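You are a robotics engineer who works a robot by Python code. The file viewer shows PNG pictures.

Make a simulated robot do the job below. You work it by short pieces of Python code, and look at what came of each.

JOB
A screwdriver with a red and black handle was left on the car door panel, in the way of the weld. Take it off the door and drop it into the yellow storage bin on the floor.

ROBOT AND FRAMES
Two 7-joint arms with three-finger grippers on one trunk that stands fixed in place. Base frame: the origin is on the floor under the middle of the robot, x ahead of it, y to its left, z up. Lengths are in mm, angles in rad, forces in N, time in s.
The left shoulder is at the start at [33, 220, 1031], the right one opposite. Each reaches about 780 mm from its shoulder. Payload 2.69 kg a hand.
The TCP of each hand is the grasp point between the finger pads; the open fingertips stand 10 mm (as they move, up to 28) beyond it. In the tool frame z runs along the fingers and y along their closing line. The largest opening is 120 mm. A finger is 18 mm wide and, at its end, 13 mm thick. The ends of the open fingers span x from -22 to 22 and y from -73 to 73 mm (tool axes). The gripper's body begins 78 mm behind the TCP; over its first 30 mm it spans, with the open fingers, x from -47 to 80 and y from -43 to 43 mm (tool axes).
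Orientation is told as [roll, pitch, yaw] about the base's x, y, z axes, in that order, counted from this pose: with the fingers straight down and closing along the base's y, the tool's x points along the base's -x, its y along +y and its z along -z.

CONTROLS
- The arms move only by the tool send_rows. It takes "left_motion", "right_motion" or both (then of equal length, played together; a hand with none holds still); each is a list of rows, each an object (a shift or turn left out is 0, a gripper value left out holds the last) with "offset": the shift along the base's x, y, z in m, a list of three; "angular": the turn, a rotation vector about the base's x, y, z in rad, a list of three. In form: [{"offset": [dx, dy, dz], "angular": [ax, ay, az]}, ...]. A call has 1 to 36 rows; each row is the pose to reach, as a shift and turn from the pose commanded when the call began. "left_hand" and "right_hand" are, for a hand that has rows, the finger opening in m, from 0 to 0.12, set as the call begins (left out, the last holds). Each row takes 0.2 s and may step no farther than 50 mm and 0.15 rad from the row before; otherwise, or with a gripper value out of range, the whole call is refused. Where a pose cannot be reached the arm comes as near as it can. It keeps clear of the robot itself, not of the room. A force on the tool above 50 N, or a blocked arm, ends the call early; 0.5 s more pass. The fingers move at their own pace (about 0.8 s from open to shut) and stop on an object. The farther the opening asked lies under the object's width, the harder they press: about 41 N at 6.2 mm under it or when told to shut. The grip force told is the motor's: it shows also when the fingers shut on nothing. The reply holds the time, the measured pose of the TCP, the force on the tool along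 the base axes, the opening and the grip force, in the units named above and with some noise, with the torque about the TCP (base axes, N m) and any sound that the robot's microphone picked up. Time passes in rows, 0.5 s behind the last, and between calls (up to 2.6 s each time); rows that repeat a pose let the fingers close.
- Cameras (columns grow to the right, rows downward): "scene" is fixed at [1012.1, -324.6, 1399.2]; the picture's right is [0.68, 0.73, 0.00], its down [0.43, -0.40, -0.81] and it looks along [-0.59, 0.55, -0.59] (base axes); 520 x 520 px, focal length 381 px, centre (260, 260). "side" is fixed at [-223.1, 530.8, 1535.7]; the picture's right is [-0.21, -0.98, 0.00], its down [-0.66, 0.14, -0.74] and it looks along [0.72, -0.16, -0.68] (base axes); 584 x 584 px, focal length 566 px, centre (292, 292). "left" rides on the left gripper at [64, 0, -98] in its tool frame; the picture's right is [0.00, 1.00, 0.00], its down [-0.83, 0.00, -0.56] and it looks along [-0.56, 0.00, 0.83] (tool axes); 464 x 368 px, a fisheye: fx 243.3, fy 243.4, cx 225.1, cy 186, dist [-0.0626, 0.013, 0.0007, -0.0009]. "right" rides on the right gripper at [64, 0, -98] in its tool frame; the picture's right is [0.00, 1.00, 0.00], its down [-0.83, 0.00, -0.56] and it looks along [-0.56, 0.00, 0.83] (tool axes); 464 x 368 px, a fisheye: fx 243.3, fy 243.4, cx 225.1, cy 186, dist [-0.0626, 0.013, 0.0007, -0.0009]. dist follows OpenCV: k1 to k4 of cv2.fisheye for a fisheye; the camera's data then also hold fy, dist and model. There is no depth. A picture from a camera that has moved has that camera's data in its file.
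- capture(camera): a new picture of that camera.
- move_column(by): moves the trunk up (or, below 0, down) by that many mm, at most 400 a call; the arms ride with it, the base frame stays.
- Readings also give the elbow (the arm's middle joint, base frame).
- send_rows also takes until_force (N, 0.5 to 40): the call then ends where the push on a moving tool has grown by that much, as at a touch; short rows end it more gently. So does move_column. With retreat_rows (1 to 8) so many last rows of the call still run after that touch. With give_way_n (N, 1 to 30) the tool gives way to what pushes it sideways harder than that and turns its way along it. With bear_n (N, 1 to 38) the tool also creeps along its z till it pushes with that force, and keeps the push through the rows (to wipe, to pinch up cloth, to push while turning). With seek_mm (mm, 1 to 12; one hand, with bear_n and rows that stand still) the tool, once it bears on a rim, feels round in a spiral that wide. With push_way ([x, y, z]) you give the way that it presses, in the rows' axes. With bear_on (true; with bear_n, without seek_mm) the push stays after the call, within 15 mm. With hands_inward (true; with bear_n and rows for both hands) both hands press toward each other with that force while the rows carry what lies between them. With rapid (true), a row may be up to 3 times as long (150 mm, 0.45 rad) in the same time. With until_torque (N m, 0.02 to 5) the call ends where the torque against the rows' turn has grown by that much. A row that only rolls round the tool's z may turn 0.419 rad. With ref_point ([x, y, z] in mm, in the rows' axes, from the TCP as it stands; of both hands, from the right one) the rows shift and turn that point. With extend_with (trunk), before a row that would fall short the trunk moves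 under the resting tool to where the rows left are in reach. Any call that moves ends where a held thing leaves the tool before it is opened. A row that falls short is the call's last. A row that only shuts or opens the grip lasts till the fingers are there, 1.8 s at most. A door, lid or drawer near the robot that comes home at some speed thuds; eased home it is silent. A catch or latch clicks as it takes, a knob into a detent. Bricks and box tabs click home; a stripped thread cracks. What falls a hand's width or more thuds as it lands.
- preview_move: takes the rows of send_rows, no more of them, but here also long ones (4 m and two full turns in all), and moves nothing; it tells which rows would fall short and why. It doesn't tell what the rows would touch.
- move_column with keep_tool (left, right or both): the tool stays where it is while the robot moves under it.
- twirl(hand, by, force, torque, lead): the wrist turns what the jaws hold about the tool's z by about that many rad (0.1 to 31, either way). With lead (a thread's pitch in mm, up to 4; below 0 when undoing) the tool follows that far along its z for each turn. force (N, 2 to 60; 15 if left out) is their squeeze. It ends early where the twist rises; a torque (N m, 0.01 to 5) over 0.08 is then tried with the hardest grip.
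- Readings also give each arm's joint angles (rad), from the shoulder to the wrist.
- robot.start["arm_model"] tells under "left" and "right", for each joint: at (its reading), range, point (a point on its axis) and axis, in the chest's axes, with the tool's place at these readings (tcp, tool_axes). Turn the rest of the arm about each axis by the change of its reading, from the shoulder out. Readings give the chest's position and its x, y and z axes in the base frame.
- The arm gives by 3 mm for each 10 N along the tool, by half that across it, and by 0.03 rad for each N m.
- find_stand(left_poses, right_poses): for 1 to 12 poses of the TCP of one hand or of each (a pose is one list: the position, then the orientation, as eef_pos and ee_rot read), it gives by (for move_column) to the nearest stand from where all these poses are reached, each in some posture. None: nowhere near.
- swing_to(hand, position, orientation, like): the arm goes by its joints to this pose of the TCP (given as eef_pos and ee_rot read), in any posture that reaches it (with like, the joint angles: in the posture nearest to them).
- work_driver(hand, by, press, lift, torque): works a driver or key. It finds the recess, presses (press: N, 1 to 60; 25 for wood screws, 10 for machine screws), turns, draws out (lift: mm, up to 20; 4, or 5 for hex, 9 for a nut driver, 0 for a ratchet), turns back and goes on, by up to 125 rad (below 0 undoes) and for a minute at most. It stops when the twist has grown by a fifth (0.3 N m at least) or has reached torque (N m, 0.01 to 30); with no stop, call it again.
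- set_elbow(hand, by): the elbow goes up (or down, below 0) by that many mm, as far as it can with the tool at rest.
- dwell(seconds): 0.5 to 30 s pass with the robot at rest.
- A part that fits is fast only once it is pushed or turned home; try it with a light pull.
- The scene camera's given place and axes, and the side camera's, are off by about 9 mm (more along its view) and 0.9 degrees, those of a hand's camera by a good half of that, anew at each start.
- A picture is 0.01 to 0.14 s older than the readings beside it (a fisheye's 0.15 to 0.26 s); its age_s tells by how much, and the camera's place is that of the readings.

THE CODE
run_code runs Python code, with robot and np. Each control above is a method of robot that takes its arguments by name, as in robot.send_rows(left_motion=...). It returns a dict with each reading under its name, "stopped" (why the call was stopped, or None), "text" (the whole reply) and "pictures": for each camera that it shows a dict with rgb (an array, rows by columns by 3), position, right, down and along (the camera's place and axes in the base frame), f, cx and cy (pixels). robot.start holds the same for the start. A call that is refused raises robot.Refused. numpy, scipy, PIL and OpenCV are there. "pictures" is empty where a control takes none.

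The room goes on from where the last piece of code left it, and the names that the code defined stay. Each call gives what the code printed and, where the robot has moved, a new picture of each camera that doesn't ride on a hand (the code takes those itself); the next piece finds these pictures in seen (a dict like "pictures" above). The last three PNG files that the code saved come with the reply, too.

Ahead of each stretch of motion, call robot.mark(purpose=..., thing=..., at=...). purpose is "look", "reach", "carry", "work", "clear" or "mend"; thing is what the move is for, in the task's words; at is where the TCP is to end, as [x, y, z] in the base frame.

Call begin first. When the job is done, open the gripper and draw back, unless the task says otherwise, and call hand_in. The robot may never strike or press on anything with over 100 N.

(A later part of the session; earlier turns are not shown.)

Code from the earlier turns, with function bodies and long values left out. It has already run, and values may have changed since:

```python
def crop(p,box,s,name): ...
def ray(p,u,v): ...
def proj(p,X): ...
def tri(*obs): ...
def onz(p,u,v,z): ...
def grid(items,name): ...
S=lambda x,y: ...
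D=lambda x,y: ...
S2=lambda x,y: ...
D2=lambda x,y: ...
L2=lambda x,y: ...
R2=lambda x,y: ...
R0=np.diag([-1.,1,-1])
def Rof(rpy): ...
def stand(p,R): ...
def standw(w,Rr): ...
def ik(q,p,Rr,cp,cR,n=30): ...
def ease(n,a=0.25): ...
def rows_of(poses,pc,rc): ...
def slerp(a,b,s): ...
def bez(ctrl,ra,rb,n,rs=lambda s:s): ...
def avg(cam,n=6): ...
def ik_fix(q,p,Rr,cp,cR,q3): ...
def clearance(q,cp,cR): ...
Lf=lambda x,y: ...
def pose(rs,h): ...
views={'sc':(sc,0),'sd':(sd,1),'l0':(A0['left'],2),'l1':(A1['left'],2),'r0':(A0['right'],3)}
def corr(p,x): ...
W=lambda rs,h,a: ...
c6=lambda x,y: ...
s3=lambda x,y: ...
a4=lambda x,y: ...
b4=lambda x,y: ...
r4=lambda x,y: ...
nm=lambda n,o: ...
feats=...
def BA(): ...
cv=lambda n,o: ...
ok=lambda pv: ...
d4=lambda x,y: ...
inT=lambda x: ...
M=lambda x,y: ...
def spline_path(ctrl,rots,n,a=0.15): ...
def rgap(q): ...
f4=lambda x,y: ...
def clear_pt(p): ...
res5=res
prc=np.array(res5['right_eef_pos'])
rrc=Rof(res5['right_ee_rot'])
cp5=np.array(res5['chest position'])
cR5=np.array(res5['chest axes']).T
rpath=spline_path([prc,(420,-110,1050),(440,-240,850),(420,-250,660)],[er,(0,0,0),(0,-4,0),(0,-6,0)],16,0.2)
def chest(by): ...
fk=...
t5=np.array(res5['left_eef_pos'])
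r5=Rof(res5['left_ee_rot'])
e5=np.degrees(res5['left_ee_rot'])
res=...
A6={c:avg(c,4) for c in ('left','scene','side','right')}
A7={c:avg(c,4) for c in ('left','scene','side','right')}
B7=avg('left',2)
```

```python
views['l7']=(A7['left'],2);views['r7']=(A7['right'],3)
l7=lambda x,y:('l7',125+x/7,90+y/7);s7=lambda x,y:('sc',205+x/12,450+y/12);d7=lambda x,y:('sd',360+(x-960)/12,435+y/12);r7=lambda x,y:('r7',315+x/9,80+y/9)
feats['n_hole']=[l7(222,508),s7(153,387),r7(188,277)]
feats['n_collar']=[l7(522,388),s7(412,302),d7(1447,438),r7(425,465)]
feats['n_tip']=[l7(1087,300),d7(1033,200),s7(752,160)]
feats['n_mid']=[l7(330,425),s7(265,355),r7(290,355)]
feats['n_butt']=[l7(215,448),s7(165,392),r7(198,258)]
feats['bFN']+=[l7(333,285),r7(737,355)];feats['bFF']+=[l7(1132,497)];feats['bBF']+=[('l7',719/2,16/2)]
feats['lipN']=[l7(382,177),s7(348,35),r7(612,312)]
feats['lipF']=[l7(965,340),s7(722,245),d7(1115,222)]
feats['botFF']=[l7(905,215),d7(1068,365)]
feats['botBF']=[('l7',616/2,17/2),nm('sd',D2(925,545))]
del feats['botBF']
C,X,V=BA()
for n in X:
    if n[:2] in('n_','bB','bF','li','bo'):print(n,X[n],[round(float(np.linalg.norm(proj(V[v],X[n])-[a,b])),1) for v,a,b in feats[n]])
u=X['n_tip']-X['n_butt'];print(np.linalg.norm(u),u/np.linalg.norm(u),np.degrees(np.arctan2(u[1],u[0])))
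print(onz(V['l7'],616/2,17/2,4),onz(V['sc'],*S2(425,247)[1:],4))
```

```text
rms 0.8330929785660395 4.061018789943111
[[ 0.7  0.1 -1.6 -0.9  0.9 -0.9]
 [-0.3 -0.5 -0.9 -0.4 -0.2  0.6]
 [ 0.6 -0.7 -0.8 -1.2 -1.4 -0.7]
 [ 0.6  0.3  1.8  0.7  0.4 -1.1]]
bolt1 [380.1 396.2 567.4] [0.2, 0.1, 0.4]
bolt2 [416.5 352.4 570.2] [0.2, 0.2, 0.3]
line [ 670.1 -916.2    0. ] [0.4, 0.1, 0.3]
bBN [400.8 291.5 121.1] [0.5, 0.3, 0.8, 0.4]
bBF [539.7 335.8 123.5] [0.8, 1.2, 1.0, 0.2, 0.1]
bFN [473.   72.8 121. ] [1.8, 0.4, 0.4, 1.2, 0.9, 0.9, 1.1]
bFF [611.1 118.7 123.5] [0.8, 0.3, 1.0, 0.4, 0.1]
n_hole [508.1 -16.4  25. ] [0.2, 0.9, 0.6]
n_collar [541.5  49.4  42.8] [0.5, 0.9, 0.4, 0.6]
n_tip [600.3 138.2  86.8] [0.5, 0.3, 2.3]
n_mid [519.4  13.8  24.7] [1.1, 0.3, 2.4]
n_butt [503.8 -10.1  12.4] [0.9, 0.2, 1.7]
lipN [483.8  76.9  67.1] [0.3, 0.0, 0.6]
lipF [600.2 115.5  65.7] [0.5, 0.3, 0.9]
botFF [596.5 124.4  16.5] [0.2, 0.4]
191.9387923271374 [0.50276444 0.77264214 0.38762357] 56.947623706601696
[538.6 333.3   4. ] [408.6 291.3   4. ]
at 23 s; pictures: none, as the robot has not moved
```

```python
robot.mark(purpose='mend',thing='screwdriver',at=[473.5,106,180])
res=robot.move_column(by=-79);res8=res
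print(res['text'])
A8={c:avg(c,4) for c in ('left','scene','side','right')}
grid([(A8['left'],(0,0,464,368),2),(A8['right'],(0,0,464,368),2)],'c.png')
grid([(A8['scene'],(190,370,310,510),6),(A8['side'],(290,380,460,550),6)],'b.png')
```

```text
t: 24.4
left_eef_pos: [473.7, 105.7, 180.8]
left_ee_rot: [0.239, -0.042, -0.869]
left_force: [-0.2, 0.2, 0.3]
left_ft_torque: [0.03, 0.01, -0.03]
left_opening: 0.0
left_finger_force: 33.0
left_joint angles: [2.578, -0.209, 0.295, 1.733, -1.927, -0.454, 1.293]
left_elbow: [414.0, 152.5, 653.3]
right_eef_pos: [420.2, -250.4, 301.1]
right_ee_rot: [0.005, -0.094, -0.004]
right_force: [-0.4, 0.8, -0.1]
right_ft_torque: [-0.01, 0.0, 0.01]
right_opening: 120.0
right_finger_force: 0.0
right_joint angles: [2.965, 0.752, 0.368, 2.251, -1.881, -0.688, 1.433]
right_elbow: [330.2, -411.3, 725.7]
trunk travel left (down, up): [-1.0, 436.0]
chest position: [116.3, -0.1, 645.8]
chest axes: [[0.6749, 0.0, -0.7379], [0.0, 1.0, 0.0], [0.7379, 0.0, 0.6749]]
at 24 s; pictures: scene, side, c.png, b.png
```

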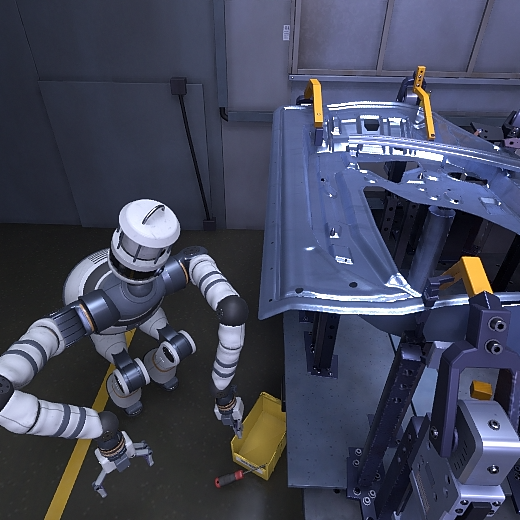

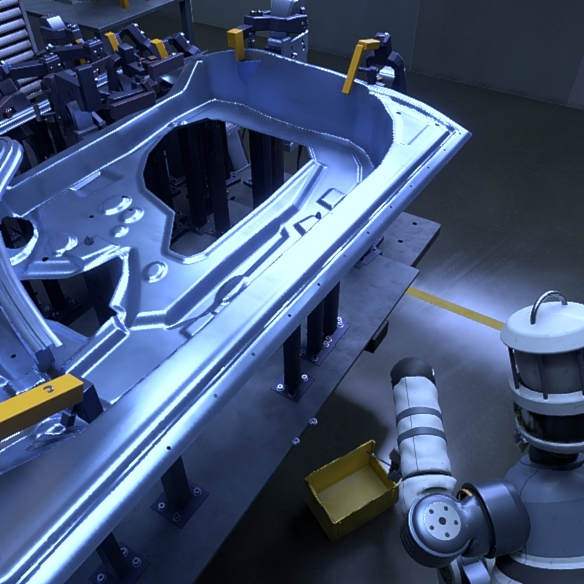

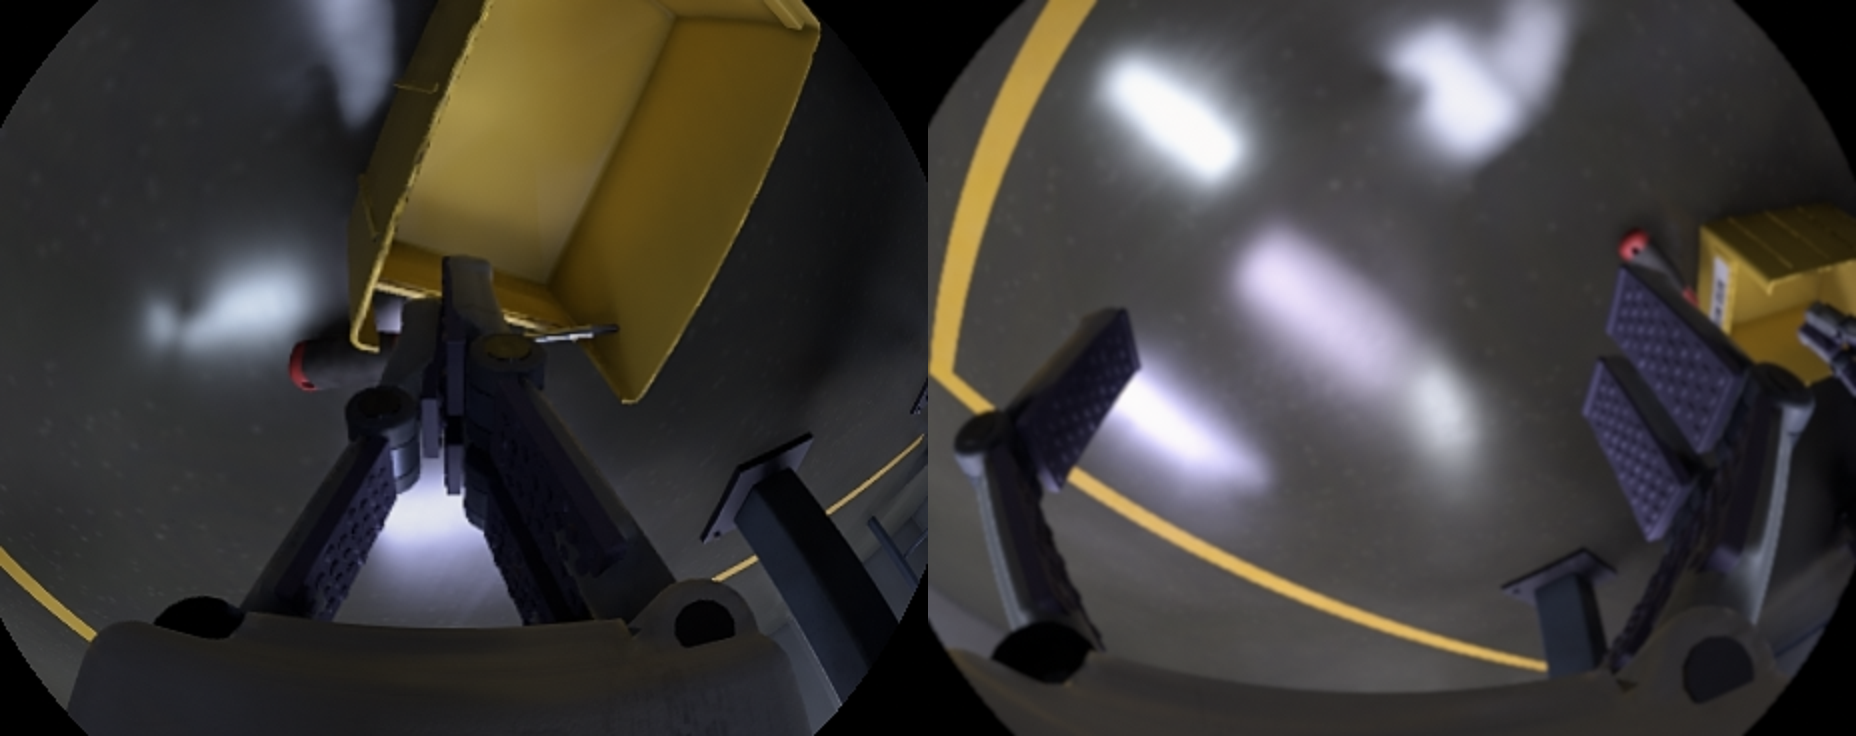

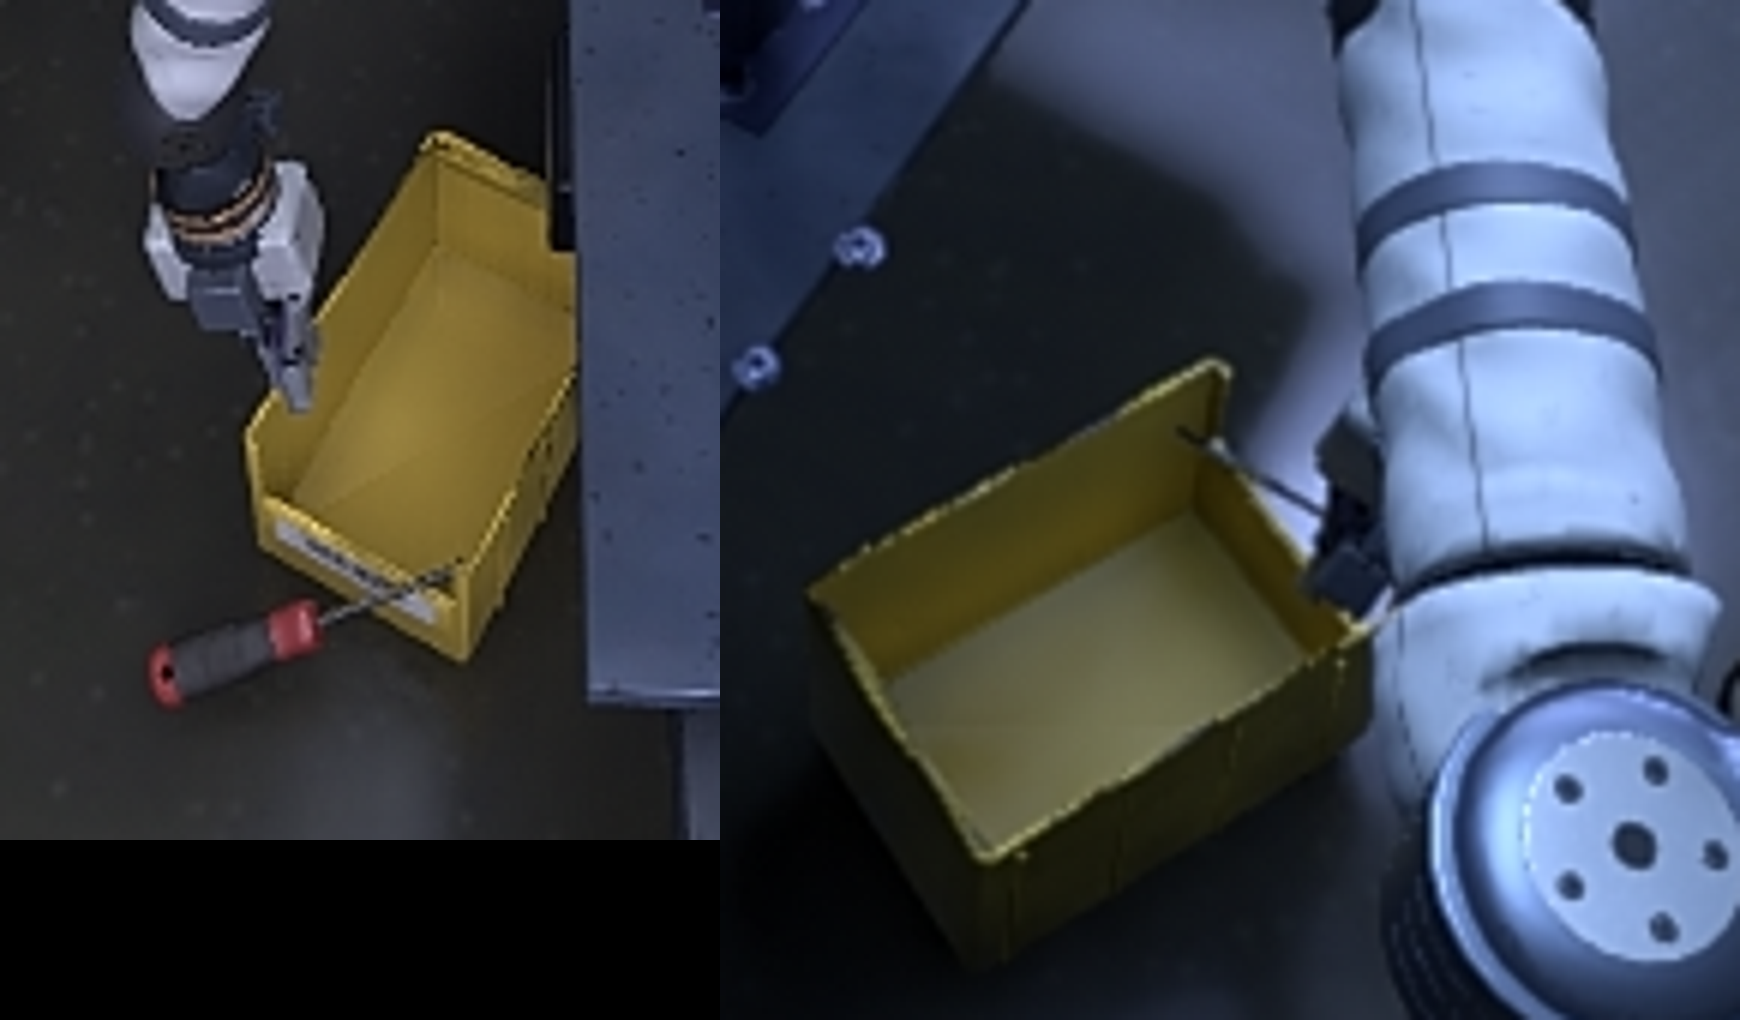

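```python
views['l8']=(A8['left'],2)
feats['bFN'].append(('l8',355/2,345/2));feats['bFF'].append(('l8',634/2,401/2));feats['bBF'].append(('l8',819/2,31/2));feats['n_tip'].append(('l8',619/2,328/2));feats['lipN'].append(('l8',377/2,288/2))
C,X,V=BA()
for n in X:
    if n[:2] in('n_','bB','bF') or n[:3]=='lip':print(n,X[n],[round(float(np.linalg.norm(proj(V[v],X[n])-[a,b])),1) for v,a,b in feats[n]])
cp8=np.array(res8['chest position']);cR8=np.array(res8['chest axes']).T
def wall(a,b,h):return [np.r_[a[:2]+(b[:2]-a[:2])*s,z] for s in np.linspace(0,1,int(np.linalg.norm(a[:2]-b[:2])/5)+2) for z in np.linspace(0,h,int(h/6))]
def mkbin():
    ex=X['bFF']-X['bFN'];ex[2]=0;ex/=np.linalg.norm(ex);ey=np.array([-ex[1],ex[0],0])
    return np.array(wall(X['bFN'],X['bBN'],124)+wall(X['bBN'],X['bBF'],124)+wall(X['bBF'],X['bFF'],124)+wall(X['bFN'],X['bFF'],68)+wall(X['bFN'],X['bFN']+11*ex,124)+wall(X['bFF'],X['bFF']-11*ex,124)+[np.r_[p[:2],110] for p in wall(X['bBN']-10*ey,X['bBF']-10*ey,12)])
BP=mkbin()
def boxd(Pt,lo,hi):
    d=np.maximum(np.array(lo)-Pt,Pt-np.array(hi));return (np.linalg.norm(np.maximum(d,0),axis=1)+np.minimum(d.max(axis=1),0)).min()
def boxes(op):
    h=op/2;return [((-47,-43,-150),(47,43,-78)),((47,-20,-125),(88,20,-85)),((-22,h,-15),(22,h+13,28)),((-9,-h-13,-15),(9,-h,28)),((-24,h,-78),(24,h+21,-12)),((-11,-h-21,-78),(11,-h,-12))]
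def gclear(p,R_,op):
    T=R_.as_matrix()@R0;Pt=(BP-p)@T;bx=boxes(op)
    fl=min((p+T@np.array([x,y,z]))[2] for lo,hi in bx for x in(lo[0],hi[0]) for y in (lo[1],hi[1]) for z in (lo[2],hi[2]))
    return round(min(boxd(Pt,lo,hi) for lo,hi in bx),1),round(fl,1)
def ori(yaw,pitch,roll):return Rof(np.radians([roll,pitch,yaw]))
u=X['n_tip']-X['n_butt'];u/=np.linalg.norm(u);Hn=X['n_collar']-42*u;print(u,Hn)
sh={'left':cp8+cR8@[20,220,0],'right':cp8+cR8@[20,-220,0]}
for hand,opts in (('left',[(-123,-p_,r_) for p_ in (20,26,32) for r_ in (16,20,24)]),('right',[(57,-p_,r_) for p_ in (26,33,40) for r_ in (0,-6)])):
    pc,rc=np.array(res8[hand+'_eef_pos']),Rof(res8[hand+'_ee_rot'])
    for y_,p_,r_ in opts:
        if hand=='left':p_=-p_
        R_=ori(y_,p_,r_);z=(R_.as_matrix()@R0)[:,2];g=Hn-15*z
        txt=robot.preview_move(**{hand+'_motion':rows_of([(g-130*z,R_),(g,R_)] if hand=='left' else [(g-60*z,R_),(g,R_)],pc,rc)})['text']
        print(hand,y_,p_,r_,z.round(2),round(np.linalg.norm(g-220.4*z-sh[hand])),gclear(g,R_,50),txt[:150])
```

```text
rms 0.8846898419792584 4.27800189129781
[[ 0.6  0.1 -1.6 -0.9  1.  -0.9]
 [-0.3 -0.5 -0.9 -0.4 -0.2  0.6]
 [ 0.5 -0.7 -0.8 -1.3 -1.2 -0.5]
 [ 0.6  0.3  1.8  0.7  0.5 -0.9]]
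bBN [401.2 292.  121.3] [0.5, 0.3, 0.8, 0.4]
bBF [539.8 335.8 124.6] [0.9, 1.0, 1.1, 0.1, 0.5, 0.3]
bFN [473.7  73.1 121.9] [1.7, 0.7, 0.5, 1.2, 0.8, 0.7, 1.4, 0.8]
bFF [611.6 119.1 122.9] [0.8, 0.4, 1.1, 0.5, 0.4, 0.4]
n_hole [508.2 -16.1  25.4] [0.1, 0.8, 0.7]
n_collar [541.6  49.6  43.1] [0.6, 1.0, 0.3, 0.7]
n_tip [600.4 139.2  87.8] [0.4, 0.3, 2.4, 0.8]
n_mid [519.5  14.   24.9] [1.1, 0.4, 2.6]
n_butt [503.9  -9.8  12.6] [1.0, 0.2, 1.9]
lipN [485.9  78.1  67.2] [2.2, 0.5, 0.3, 1.9]
lipF [600.3 115.6  65.7] [0.5, 0.4, 1.0]
[0.50054257 0.77285848 0.39006012] [520.57721188  17.13994373  26.71747496]
left -123 20 16 [ 0.41  0.13 -0.9 ] 542 (np.float64(4.9), np.float64(2.1)) every row is in reach
left -123 20 20 [ 0.46  0.08 -0.88] 535 (np.float64(2.5), np.float64(-0.1)) every row is in reach
left -123 20 24 [ 0.51  0.04 -0.86] 529 (np.float64(1.9), np.float64(-2.0)) every row is in reach
left -123 26 16 [ 0.46  0.2  -0.86] 551 (np.float64(13.5), np.float64(2.1)) every row is in reach
left -123 26 20 [ 0.51  0.16 -0.84] 543 (np.float64(11.4), np.float64(0.1)) every row is in reach
left -123 26 24 [ 0.56  0.11 -0.82] 537 (np.float64(9.8), np.float64(-1.8)) every row is in reach
left -123 32 16 [ 0.51  0.28 -0.82] 562 (np.float64(22.8), np.float64(2.5)) every row is in reach
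left -123 32 20 [ 0.56  0.23 -0.8 ] 554 (np.float64(20.3), np.float64(0.6)) every row is in reach
left -123 32 24 [ 0.6   0.18 -0.77] 548 (np.float64(16.1), np.float64(-1.2)) every row is in reach
right 57 -26 0 [ 0.24  0.37 -0.9 ] 537 (np.float64(22.5), np.float64(5.4)) every row is in reach
right 57 -26 -6 [ 0.33  0.31 -0.89] 530 (np.float64(22.5), np.float64(1.9)) every row is in reach
right 57 -33 0 [ 0.3   0.46 -0.84] 534 (np.float64(22.3), np.float64(3.8)) every row is in reach
right 57 -33 -6 [ 0.38  0.4  -0.83] 527 (np.float64(22.4), np.float64(0.6)) every row is in reach
right 57 -40 0 [ 0.35  0.54 -0.77] 536 (np.float64(22.7), np.float64(2.6)) every row is in reach
right 57 -40 -6 [ 0.44  0.48 -0.76] 528 (np.float64(22.2), np.float64(-0.4)) every row is in reach
at 24 s; pictures: scene, side
```

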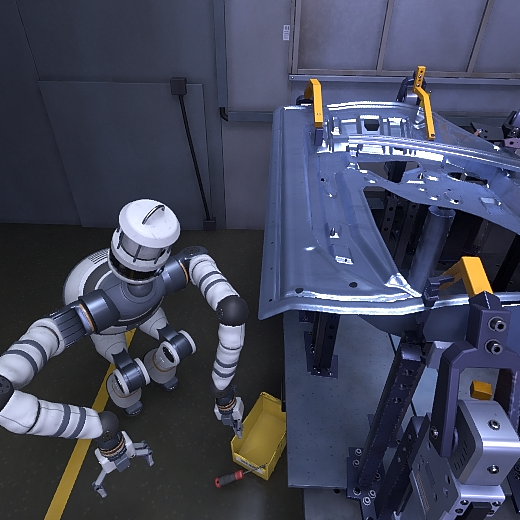

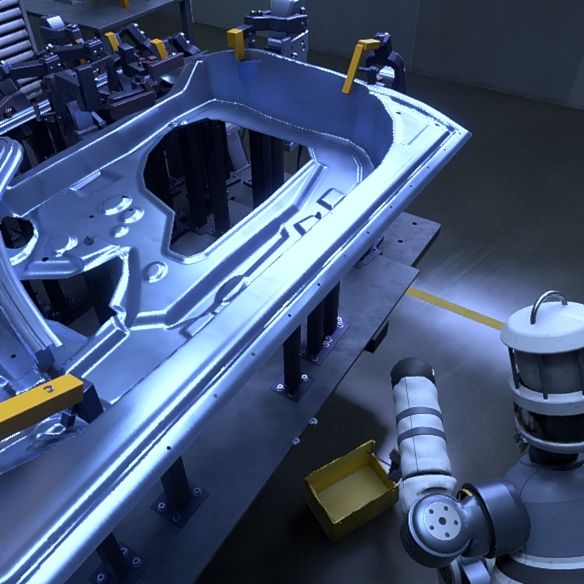

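```python
for (a,b),y in (((178,341),95),((130,379),-95)):
    o,d=ray(V['sc'],a,b);print('knee',(o+d*(y-o[1])/d[1]).round())
rg=(17,29,-123);Rg=Rof(np.radians(rg));zg=(Rg.as_matrix()@R0)[:,2];g=Hn-15*zg;pre=g-35*zg
pc=np.array(res8['left_eef_pos']);rc=Rof(res8['left_ee_rot']);e0=np.degrees(res8['left_ee_rot'])
path=spline_path([pc,(478,45,172),g-100*zg+[10,0,0],pre],[e0,(15,12,-88),(17,27,-120),rg],18,0.2)
print(robot.preview_move(left_motion=rows_of(path+[(g,Rg)],pc,rc))['text'])
q=np.array(res8['left_joint angles']);rp_=rc
for p,r_ in path+[(g,Rg)]:
    q,e=ik(q,p,r_,cp8,cR8);F=fk(q,cp8,cR8)[2]
    print(p.round(),round((r_*rp_.inv()).magnitude(),3),q.round(2),round(e,1),F[3].round(),F[5].round(),min(clearance(q,cp8,cR8).values()),[float(x) for x in gclear(p,r_,52)]);rp_=r_
```

```text
knee [170.  95. 372.]
knee [159. -95. 320.]
every row is in reach
[474. 104. 181.] 0.019 [ 2.58 -0.22  0.29  1.73 -1.92 -0.45  1.27] 0.1 [413. 150. 654.] [428.  77. 395.] 96 [23.8, 143.8]
[474.  99. 180.] 0.057 [ 2.58 -0.25  0.28  1.71 -1.86 -0.43  1.19] 0.0 [410. 140. 654.] [430.  71. 394.] 103 [23.3, 143.1]
[475.  91. 178.] 0.094 [ 2.58 -0.3   0.26  1.68 -1.77 -0.41  1.06] 0.0 [406. 127. 652.] [431.  60. 392.] 114 [22.4, 141.1]
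[475.  80. 175.] 0.13 [ 2.56 -0.35  0.25  1.63 -1.67 -0.42  0.87] 0.1 [401. 112. 648.] [431.  45. 388.] 126 [21.8, 137.3]
[476.  69. 170.] 0.131 [ 2.54 -0.39  0.26  1.58 -1.6  -0.45  0.69] 0.0 [397. 102. 640.] [430.  29. 382.] 136 [21.8, 132.6]
[476.  58. 165.] 0.127 [ 2.5  -0.4   0.29  1.53 -1.59 -0.53  0.55] 0.0 [396.  99. 630.] [427.  14. 375.] 137 [20.6, 127.1]
[476.  48. 159.] 0.123 [ 2.45 -0.4   0.33  1.48 -1.62 -0.61  0.44] 0.0 [395.  98. 617.] [422.  -0. 367.] 135 [19.6, 120.8]
[477.  39. 152.] 0.119 [ 2.4  -0.4   0.36  1.43 -1.67 -0.69  0.35] 0.0 [394.  97. 603.] [416. -13. 358.] 134 [21.6, 113.6]
[478.  30. 144.] 0.113 [ 2.34 -0.4   0.39  1.38 -1.73 -0.76  0.26] 0.0 [391.  96. 588.] [410. -24. 347.] 134 [25.1, 105.7]
[479.  22. 135.] 0.106 [ 2.27 -0.4   0.41  1.33 -1.8  -0.83  0.18] 0.0 [388.  96. 572.] [403. -33. 335.] 137 [28.8, 97.0]
[480.  15. 126.] 0.098 [ 2.21 -0.4   0.43  1.27 -1.87 -0.88  0.11] 0.0 [383.  96. 555.] [396. -41. 322.] 140 [31.3, 87.4]
[482.   9. 116.] 0.087 [ 2.14 -0.4   0.43  1.21 -1.93 -0.91  0.04] 0.0 [378.  95. 539.] [391. -45. 309.] 144 [32.0, 77.2]
[484.   6. 105.] 0.074 [ 2.08 -0.4   0.43  1.15 -1.99 -0.94 -0.02] 0.0 [372.  95. 523.] [386. -48. 295.] 149 [32.8, 66.4]
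[487.   3.  93.] 0.058 [ 2.02 -0.4   0.43  1.08 -2.04 -0.94 -0.08] 0.0 [364.  96. 509.] [384. -49. 281.] 154 [33.2, 55.2]
[491.   3.  82.] 0.04 [ 1.96 -0.4   0.41  1.01 -2.07 -0.93 -0.12] 0.0 [357.  96. 495.] [384. -48. 268.] 159 [32.9, 44.4]
[493.   4.  75.] 0.019 [ 1.92 -0.4   0.4   0.95 -2.08 -0.92 -0.15] 0.0 [352.  96. 487.] [385. -47. 259.] 162 [32.4, 36.7]
[495.   5.  70.] 0.007 [ 1.9  -0.4   0.39  0.92 -2.09 -0.91 -0.17] 0.2 [349.  96. 482.] [385. -45. 255.] 165 [31.9, 32.3]
[496.   6.  69.] 0.002 [ 1.89 -0.4   0.39  0.91 -2.09 -0.91 -0.18] 0.0 [348.  96. 480.] [386. -45. 253.] 166 [31.8, 30.8]
[513.  14.  39.] 0.0 [ 1.7  -0.4   0.38  0.56 -2.04 -0.81 -0.39] 0.0 [315.  97. 441.] [403. -37. 224.] 194 [17.4, 1.5]
at 24 s; pictures: scene, side
```

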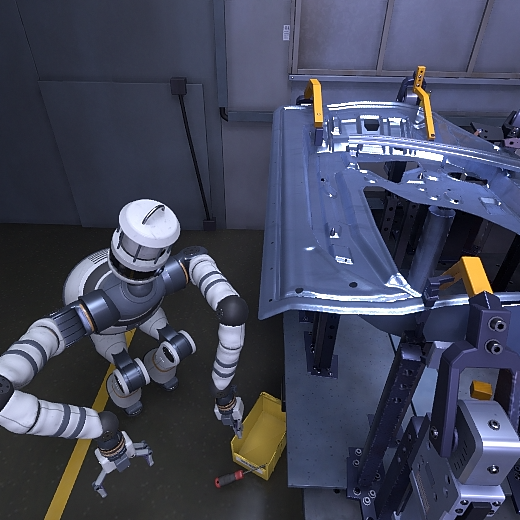

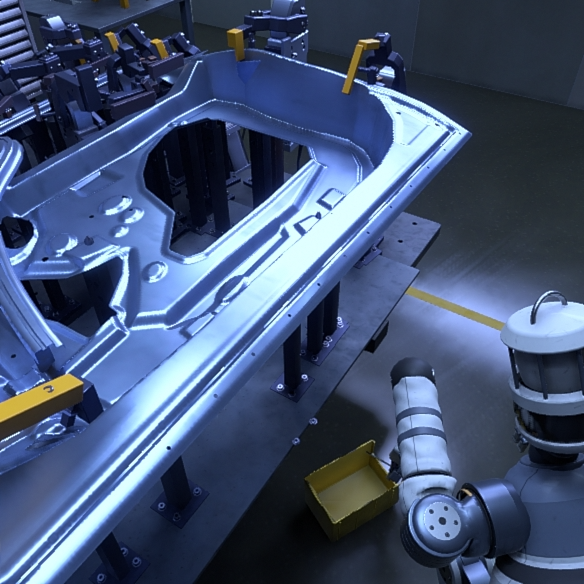

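```python
robot.mark(purpose='mend',thing='screwdriver',at=[float(x) for x in g])
res=robot.send_rows(left_motion=rows_of(path,pc,rc),left_hand=0.052);res9=res
print(res['text'])
A9={c:avg(c,4) for c in ('left','scene','right')}
crop(A9['left'],(0,0,464,368),4,'c.png')
grid([(A9['scene'],(185,410,295,500),9),(A9['right'],(300,50,440,200),6)],'b.png')
```

```text
t: 28.4
left_eef_pos: [496.5, 5.3, 68.8]
left_ee_rot: [0.295, 0.505, -2.148]
left_force: [-0.5, 0.1, 1.0]
left_ft_torque: [-0.02, -0.01, 0.02]
left_opening: 51.3
left_finger_force: 0.0
left_joint angles: [1.834, -0.314, 0.592, 0.89, -2.255, -0.993, -0.265]
left_elbow: [346.6, 114.9, 465.0]
right_eef_pos: [420.3, -250.5, 300.9]
right_ee_rot: [0.005, -0.094, -0.004]
right_force: [-0.1, 0.0, -0.1]
right_ft_torque: [-0.01, -0.03, -0.04]
right_opening: 120.0
right_finger_force: 0.0
right_joint angles: [2.96, 0.75, 0.37, 2.248, -1.885, -0.688, 1.435]
right_elbow: [330.2, -411.3, 725.7]
left joints allow a turn about the tool's z of: [2.793, -3.491]
trunk travel left (down, up): [-1.0, 436.0]
chest position: [116.6, 0.1, 647.8]
chest axes: [[0.6743, 0.0, -0.7385], [0.0, 1.0, 0.0], [0.7385, 0.0, 0.6743]]
at 28 s; pictures: scene, side, c.png, b.png
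```

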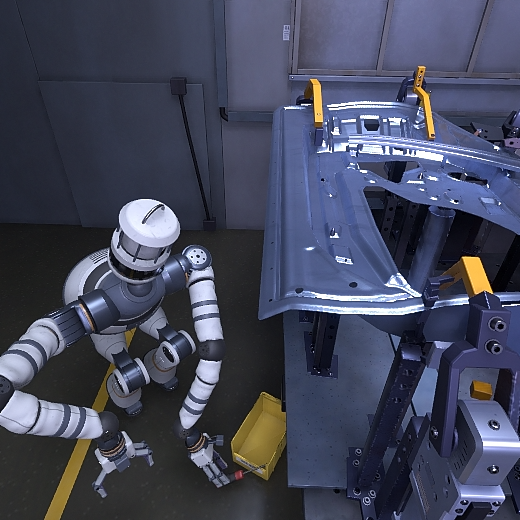

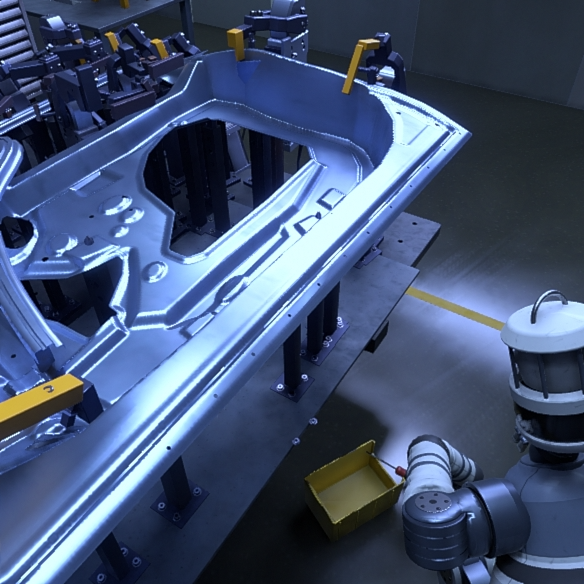

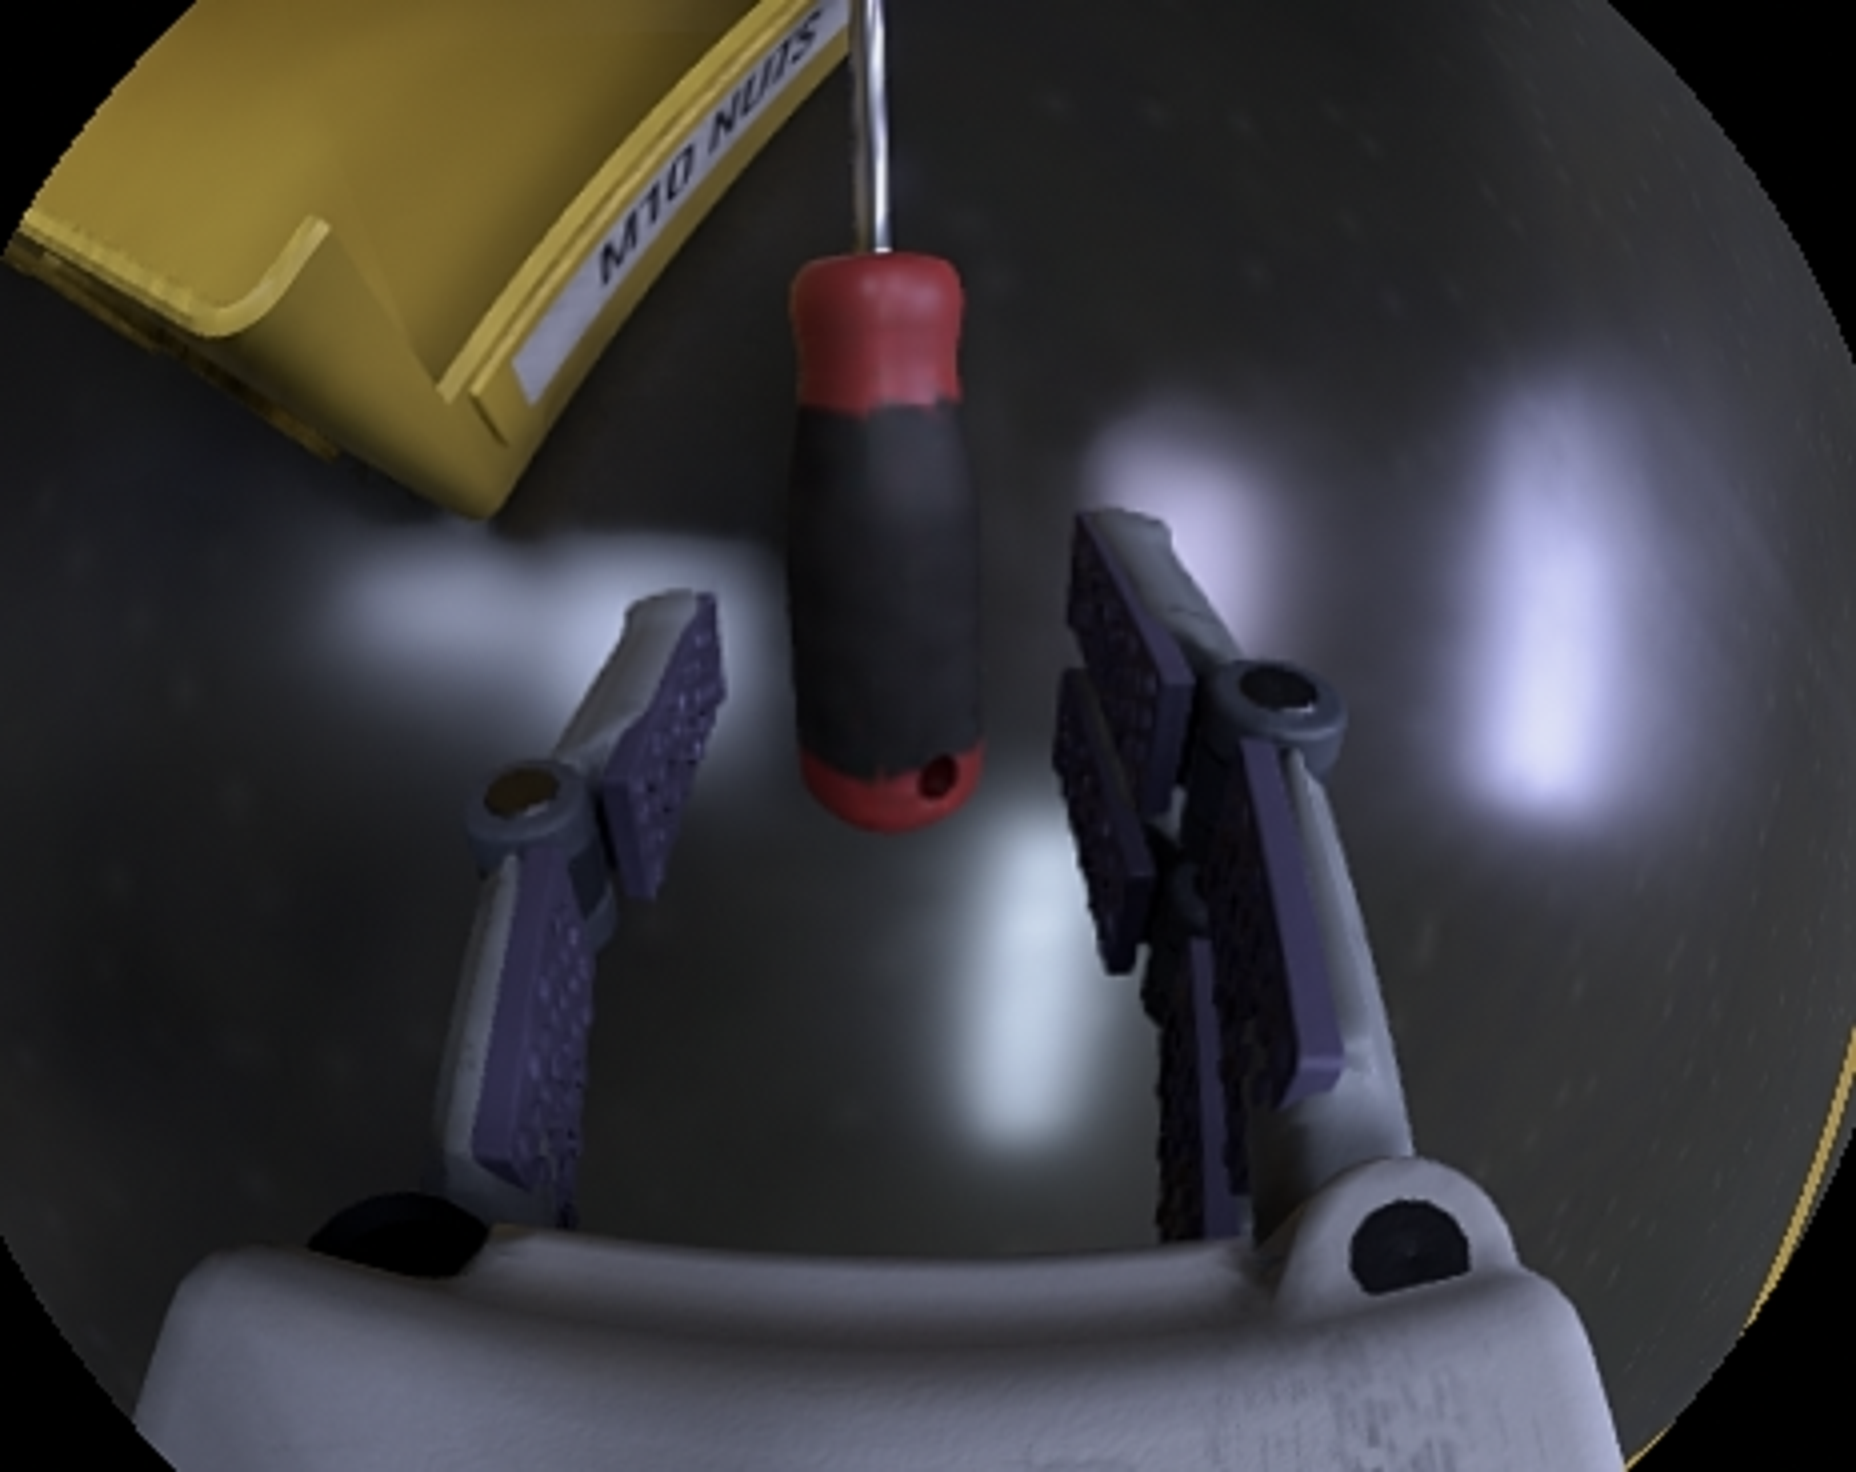

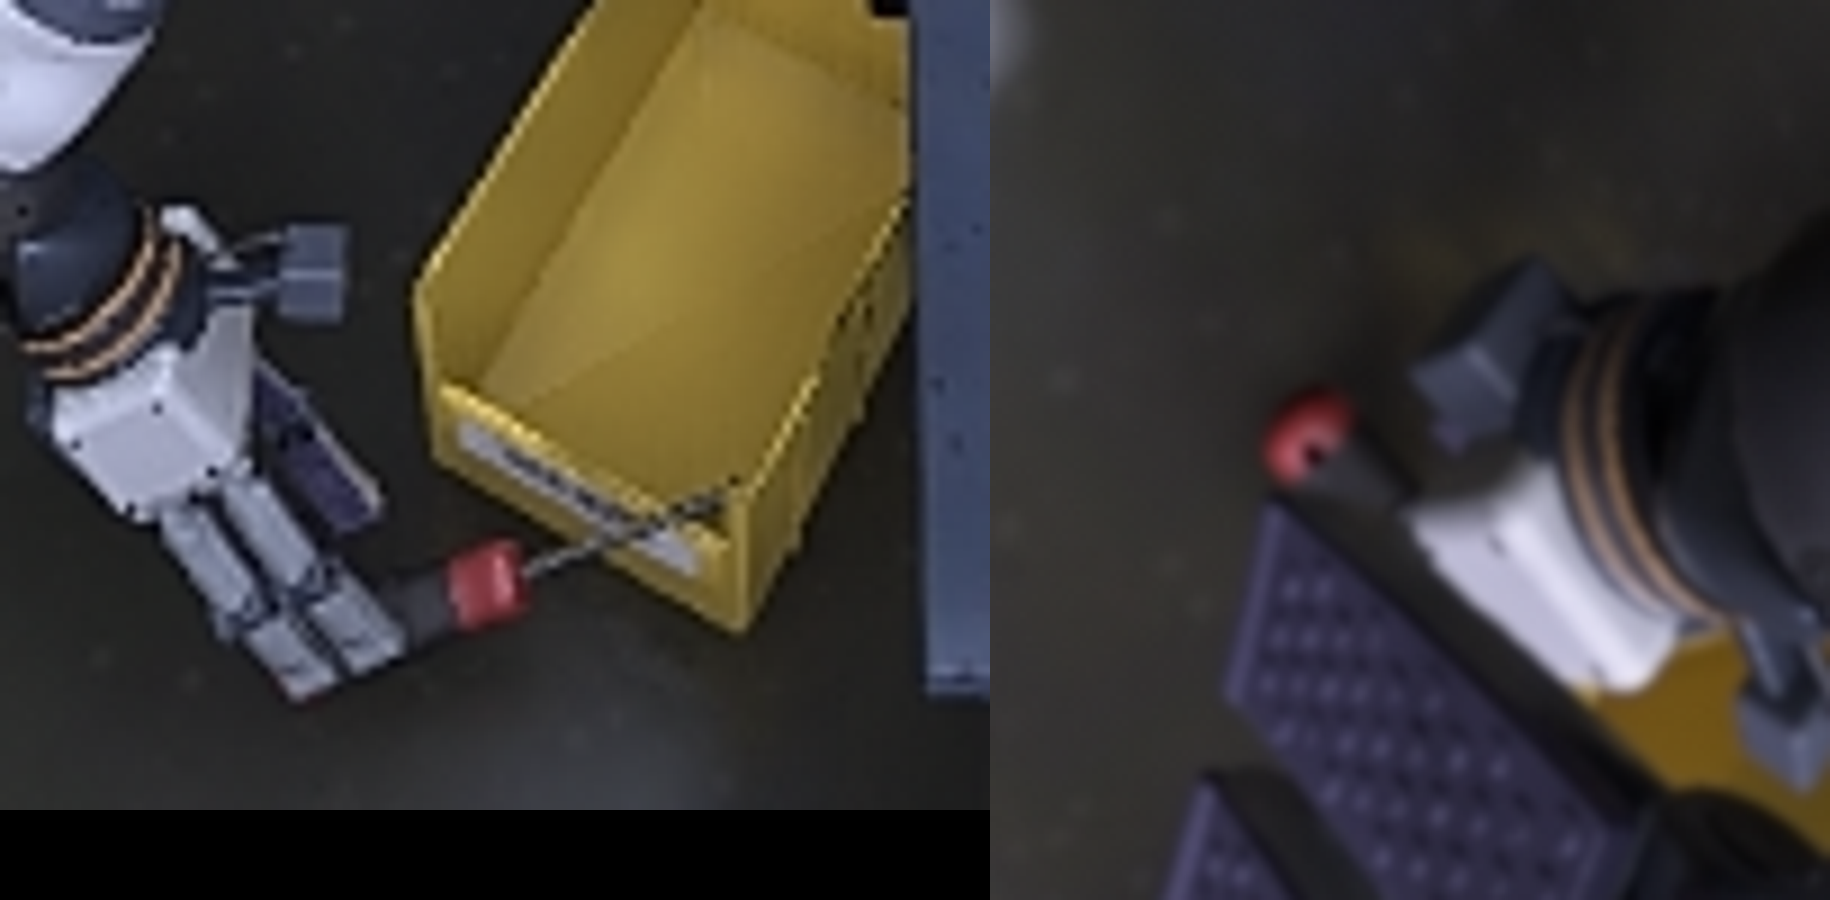

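```python
views['l9']=(A9['left'],2);n4=lambda x,y:('l9',x/4,y/4)
feats['n_hole'].append(n4(937,777));feats['n_collar'].append(n4(878,333));feats['bFN'].append(n4(222,322))
feats.pop('n_mid');feats['n_butt'].append(n4(891,765))
C,X,V=BA()
for n in X:
    if n[:2] in('n_','bB','bF') or n[:3]=='lip':print(n,X[n],[round(float(np.linalg.norm(proj(V[v],X[n])-[a,b])),1) for v,a,b in feats[n]])
t,T=pose(res9,'left');inT=lambda x:(T.T@(np.array(x)-t)).round(1)
for n in ('n_hole','n_butt','n_collar','n_tip','bFN'):print(n,inT(X[n]))
print('flange end',onz(V['l9'],320/4,222/4,122),'floor corner',onz(V['l9'],485/4,518/4,0))
BP=mkbin();r9=Rof(res9['left_ee_rot'])
for dz in (33,35,37):print(dz,gclear(t+T@np.array([-1,-1.7,dz]),r9,51.3))
```

```text
rms 0.8951906786302529 4.2264447542973
[[ 0.6  0.2 -1.5 -0.8  1.  -0.9]
 [-0.3 -0.4 -0.9 -0.4 -0.2  0.6]
 [ 0.6 -0.8 -0.9 -1.2 -1.3 -0.5]
 [ 0.7  0.4  1.8  0.7  0.6 -0.7]]
bBN [400.6 292.6 122.6] [0.5, 0.3, 0.7, 0.5]
bBF [539.7 336.1 124.8] [0.9, 1.0, 1.4, 0.2, 0.5, 0.4]
bFN [472.9  74.7 124.4] [1.3, 0.7, 0.7, 1.2, 0.6, 1.0, 2.0, 0.5, 0.1]
bFF [610.8 119.7 123.6] [0.8, 0.5, 0.9, 0.6, 0.5, 0.4]
n_hole [505.5 -14.2  25.9] [1.5, 0.2, 1.8, 1.0]
n_collar [541.7  50.3  44.1] [1.0, 0.7, 0.2, 0.5, 0.4]
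n_tip [599.7 139.7  88.5] [0.4, 0.4, 2.4, 0.8]
n_butt [502.   -9.4  13.5] [0.3, 0.5, 2.5, 0.5]
lipN [485.5  78.8  68.1] [2.1, 0.6, 0.3, 2.0]
lipF [599.6 116.2  66.7] [0.5, 0.4, 1.1]
n_hole [-30.8   8.1  35.9]
n_butt [-34.9  -0.7  45.7]
n_collar [42.6 -2.3 53.4]
n_tip [157.4  -6.2  65.5]
bFN [ 66.5 -47.4 -42.4]
flange end [483.3  77.1 122. ] floor corner [475.4  78.3   0. ]
33 (np.float64(19.6), np.float64(2.6))
35 (np.float64(18.9), np.float64(0.9))
37 (np.float64(18.2), np.float64(-0.7))
at 28 s; pictures: none, as the robot has not moved
```

```python
d=T@np.array([-0.5,-1.4,35.5]);g=t+d;w=T[:,2]*np.radians(-1.5)
robot.mark(purpose='mend',thing='screwdriver',at=[float(x) for x in g])
res=robot.send_rows(left_motion=[{'offset':[float(x) for x in d*s/1000],'angular':[float(x) for x in w*s]} for s in (0.13,0.27,0.41,0.55,0.69,0.82,0.93,1)],until_force=5)
print(res['text'])
if np.linalg.norm(np.array(res['left_eef_pos'])-g)<4:
    res=robot.send_rows(left_motion=[{'offset':[0,0,0]}],left_hand=0.0)
    print(res['text'])
res10=res
A10={c:avg(c,3) for c in ('scene','left','side')}
crop(A10['left'],(0,0,464,368),4,'c.png')
grid([(A10['scene'],(185,410,295,500),9),(A10['side'],(360,435,430,495),12)],'b.png')
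```

```text
t: 30.7
left_eef_pos: [512.0, 14.4, 38.1]
left_ee_rot: [0.312, 0.502, -2.121]
left_force: [1.0, 0.1, 0.1]
left_ft_torque: [0.0, 0.0, -0.01]
left_opening: 51.3
left_finger_force: 0.0
left_joint angles: [1.658, -0.353, 0.567, 0.534, -2.218, -0.857, -0.414]
left_elbow: [310.4, 104.8, 432.9]
right_eef_pos: [420.4, -250.5, 300.9]
right_ee_rot: [0.005, -0.094, -0.004]
right_force: [-0.1, -0.1, 0.8]
right_ft_torque: [-0.01, -0.02, -0.03]
right_opening: 120.0
right_finger_force: 0.1
right_joint angles: [2.96, 0.75, 0.37, 2.248, -1.885, -0.688, 1.435]
right_elbow: [330.2, -411.3, 725.7]
left joints allow a turn about the tool's z of: [2.618, -3.665]
trunk travel left (down, up): [-1.0, 436.0]
chest position: [116.6, 0.1, 647.8]
chest axes: [[0.6743, 0.0, -0.7385], [0.0, 1.0, 0.0], [0.7385, 0.0, 0.6743]]
t: 31.9
left_eef_pos: [512.2, 14.4, 38.1]
left_ee_rot: [0.312, 0.502, -2.121]
left_force: [0.0, 0.0, -1.0]
left_mean force: [-0.07, -0.11, 0.08]
left_ft_torque: [0.0, 0.0, 0.0]
left_opening: 32.8
left_finger_force: 41.3
left_joint angles: [1.66, -0.353, 0.567, 0.534, -2.218, -0.855, -0.412]
left_elbow: [310.4, 104.8, 432.9]
right_eef_pos: [420.4, -250.5, 300.9]
right_ee_rot: [0.005, -0.094, -0.004]
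right_force: [0.5, 0.0, -0.3]
right_mean force: [-0.1, -0.11, -0.05]
right_ft_torque: [0.03, 0.02, -0.01]
right_opening: 120.0
right_finger_force: 0.2
right_joint angles: [2.96, 0.75, 0.37, 2.248, -1.885, -0.688, 1.435]
right_elbow: [330.2, -411.3, 725.7]
left joints allow a turn about the tool's z of: [2.618, -3.665]
trunk travel left (down, up): [-1.0, 436.0]
chest position: [116.6, 0.1, 647.8]
chest axes: [[0.6743, 0.0, -0.7385], [0.0, 1.0, 0.0], [0.7385, 0.0, 0.6743]]
at 32 s; pictures: scene, side, c.png, b.png
```

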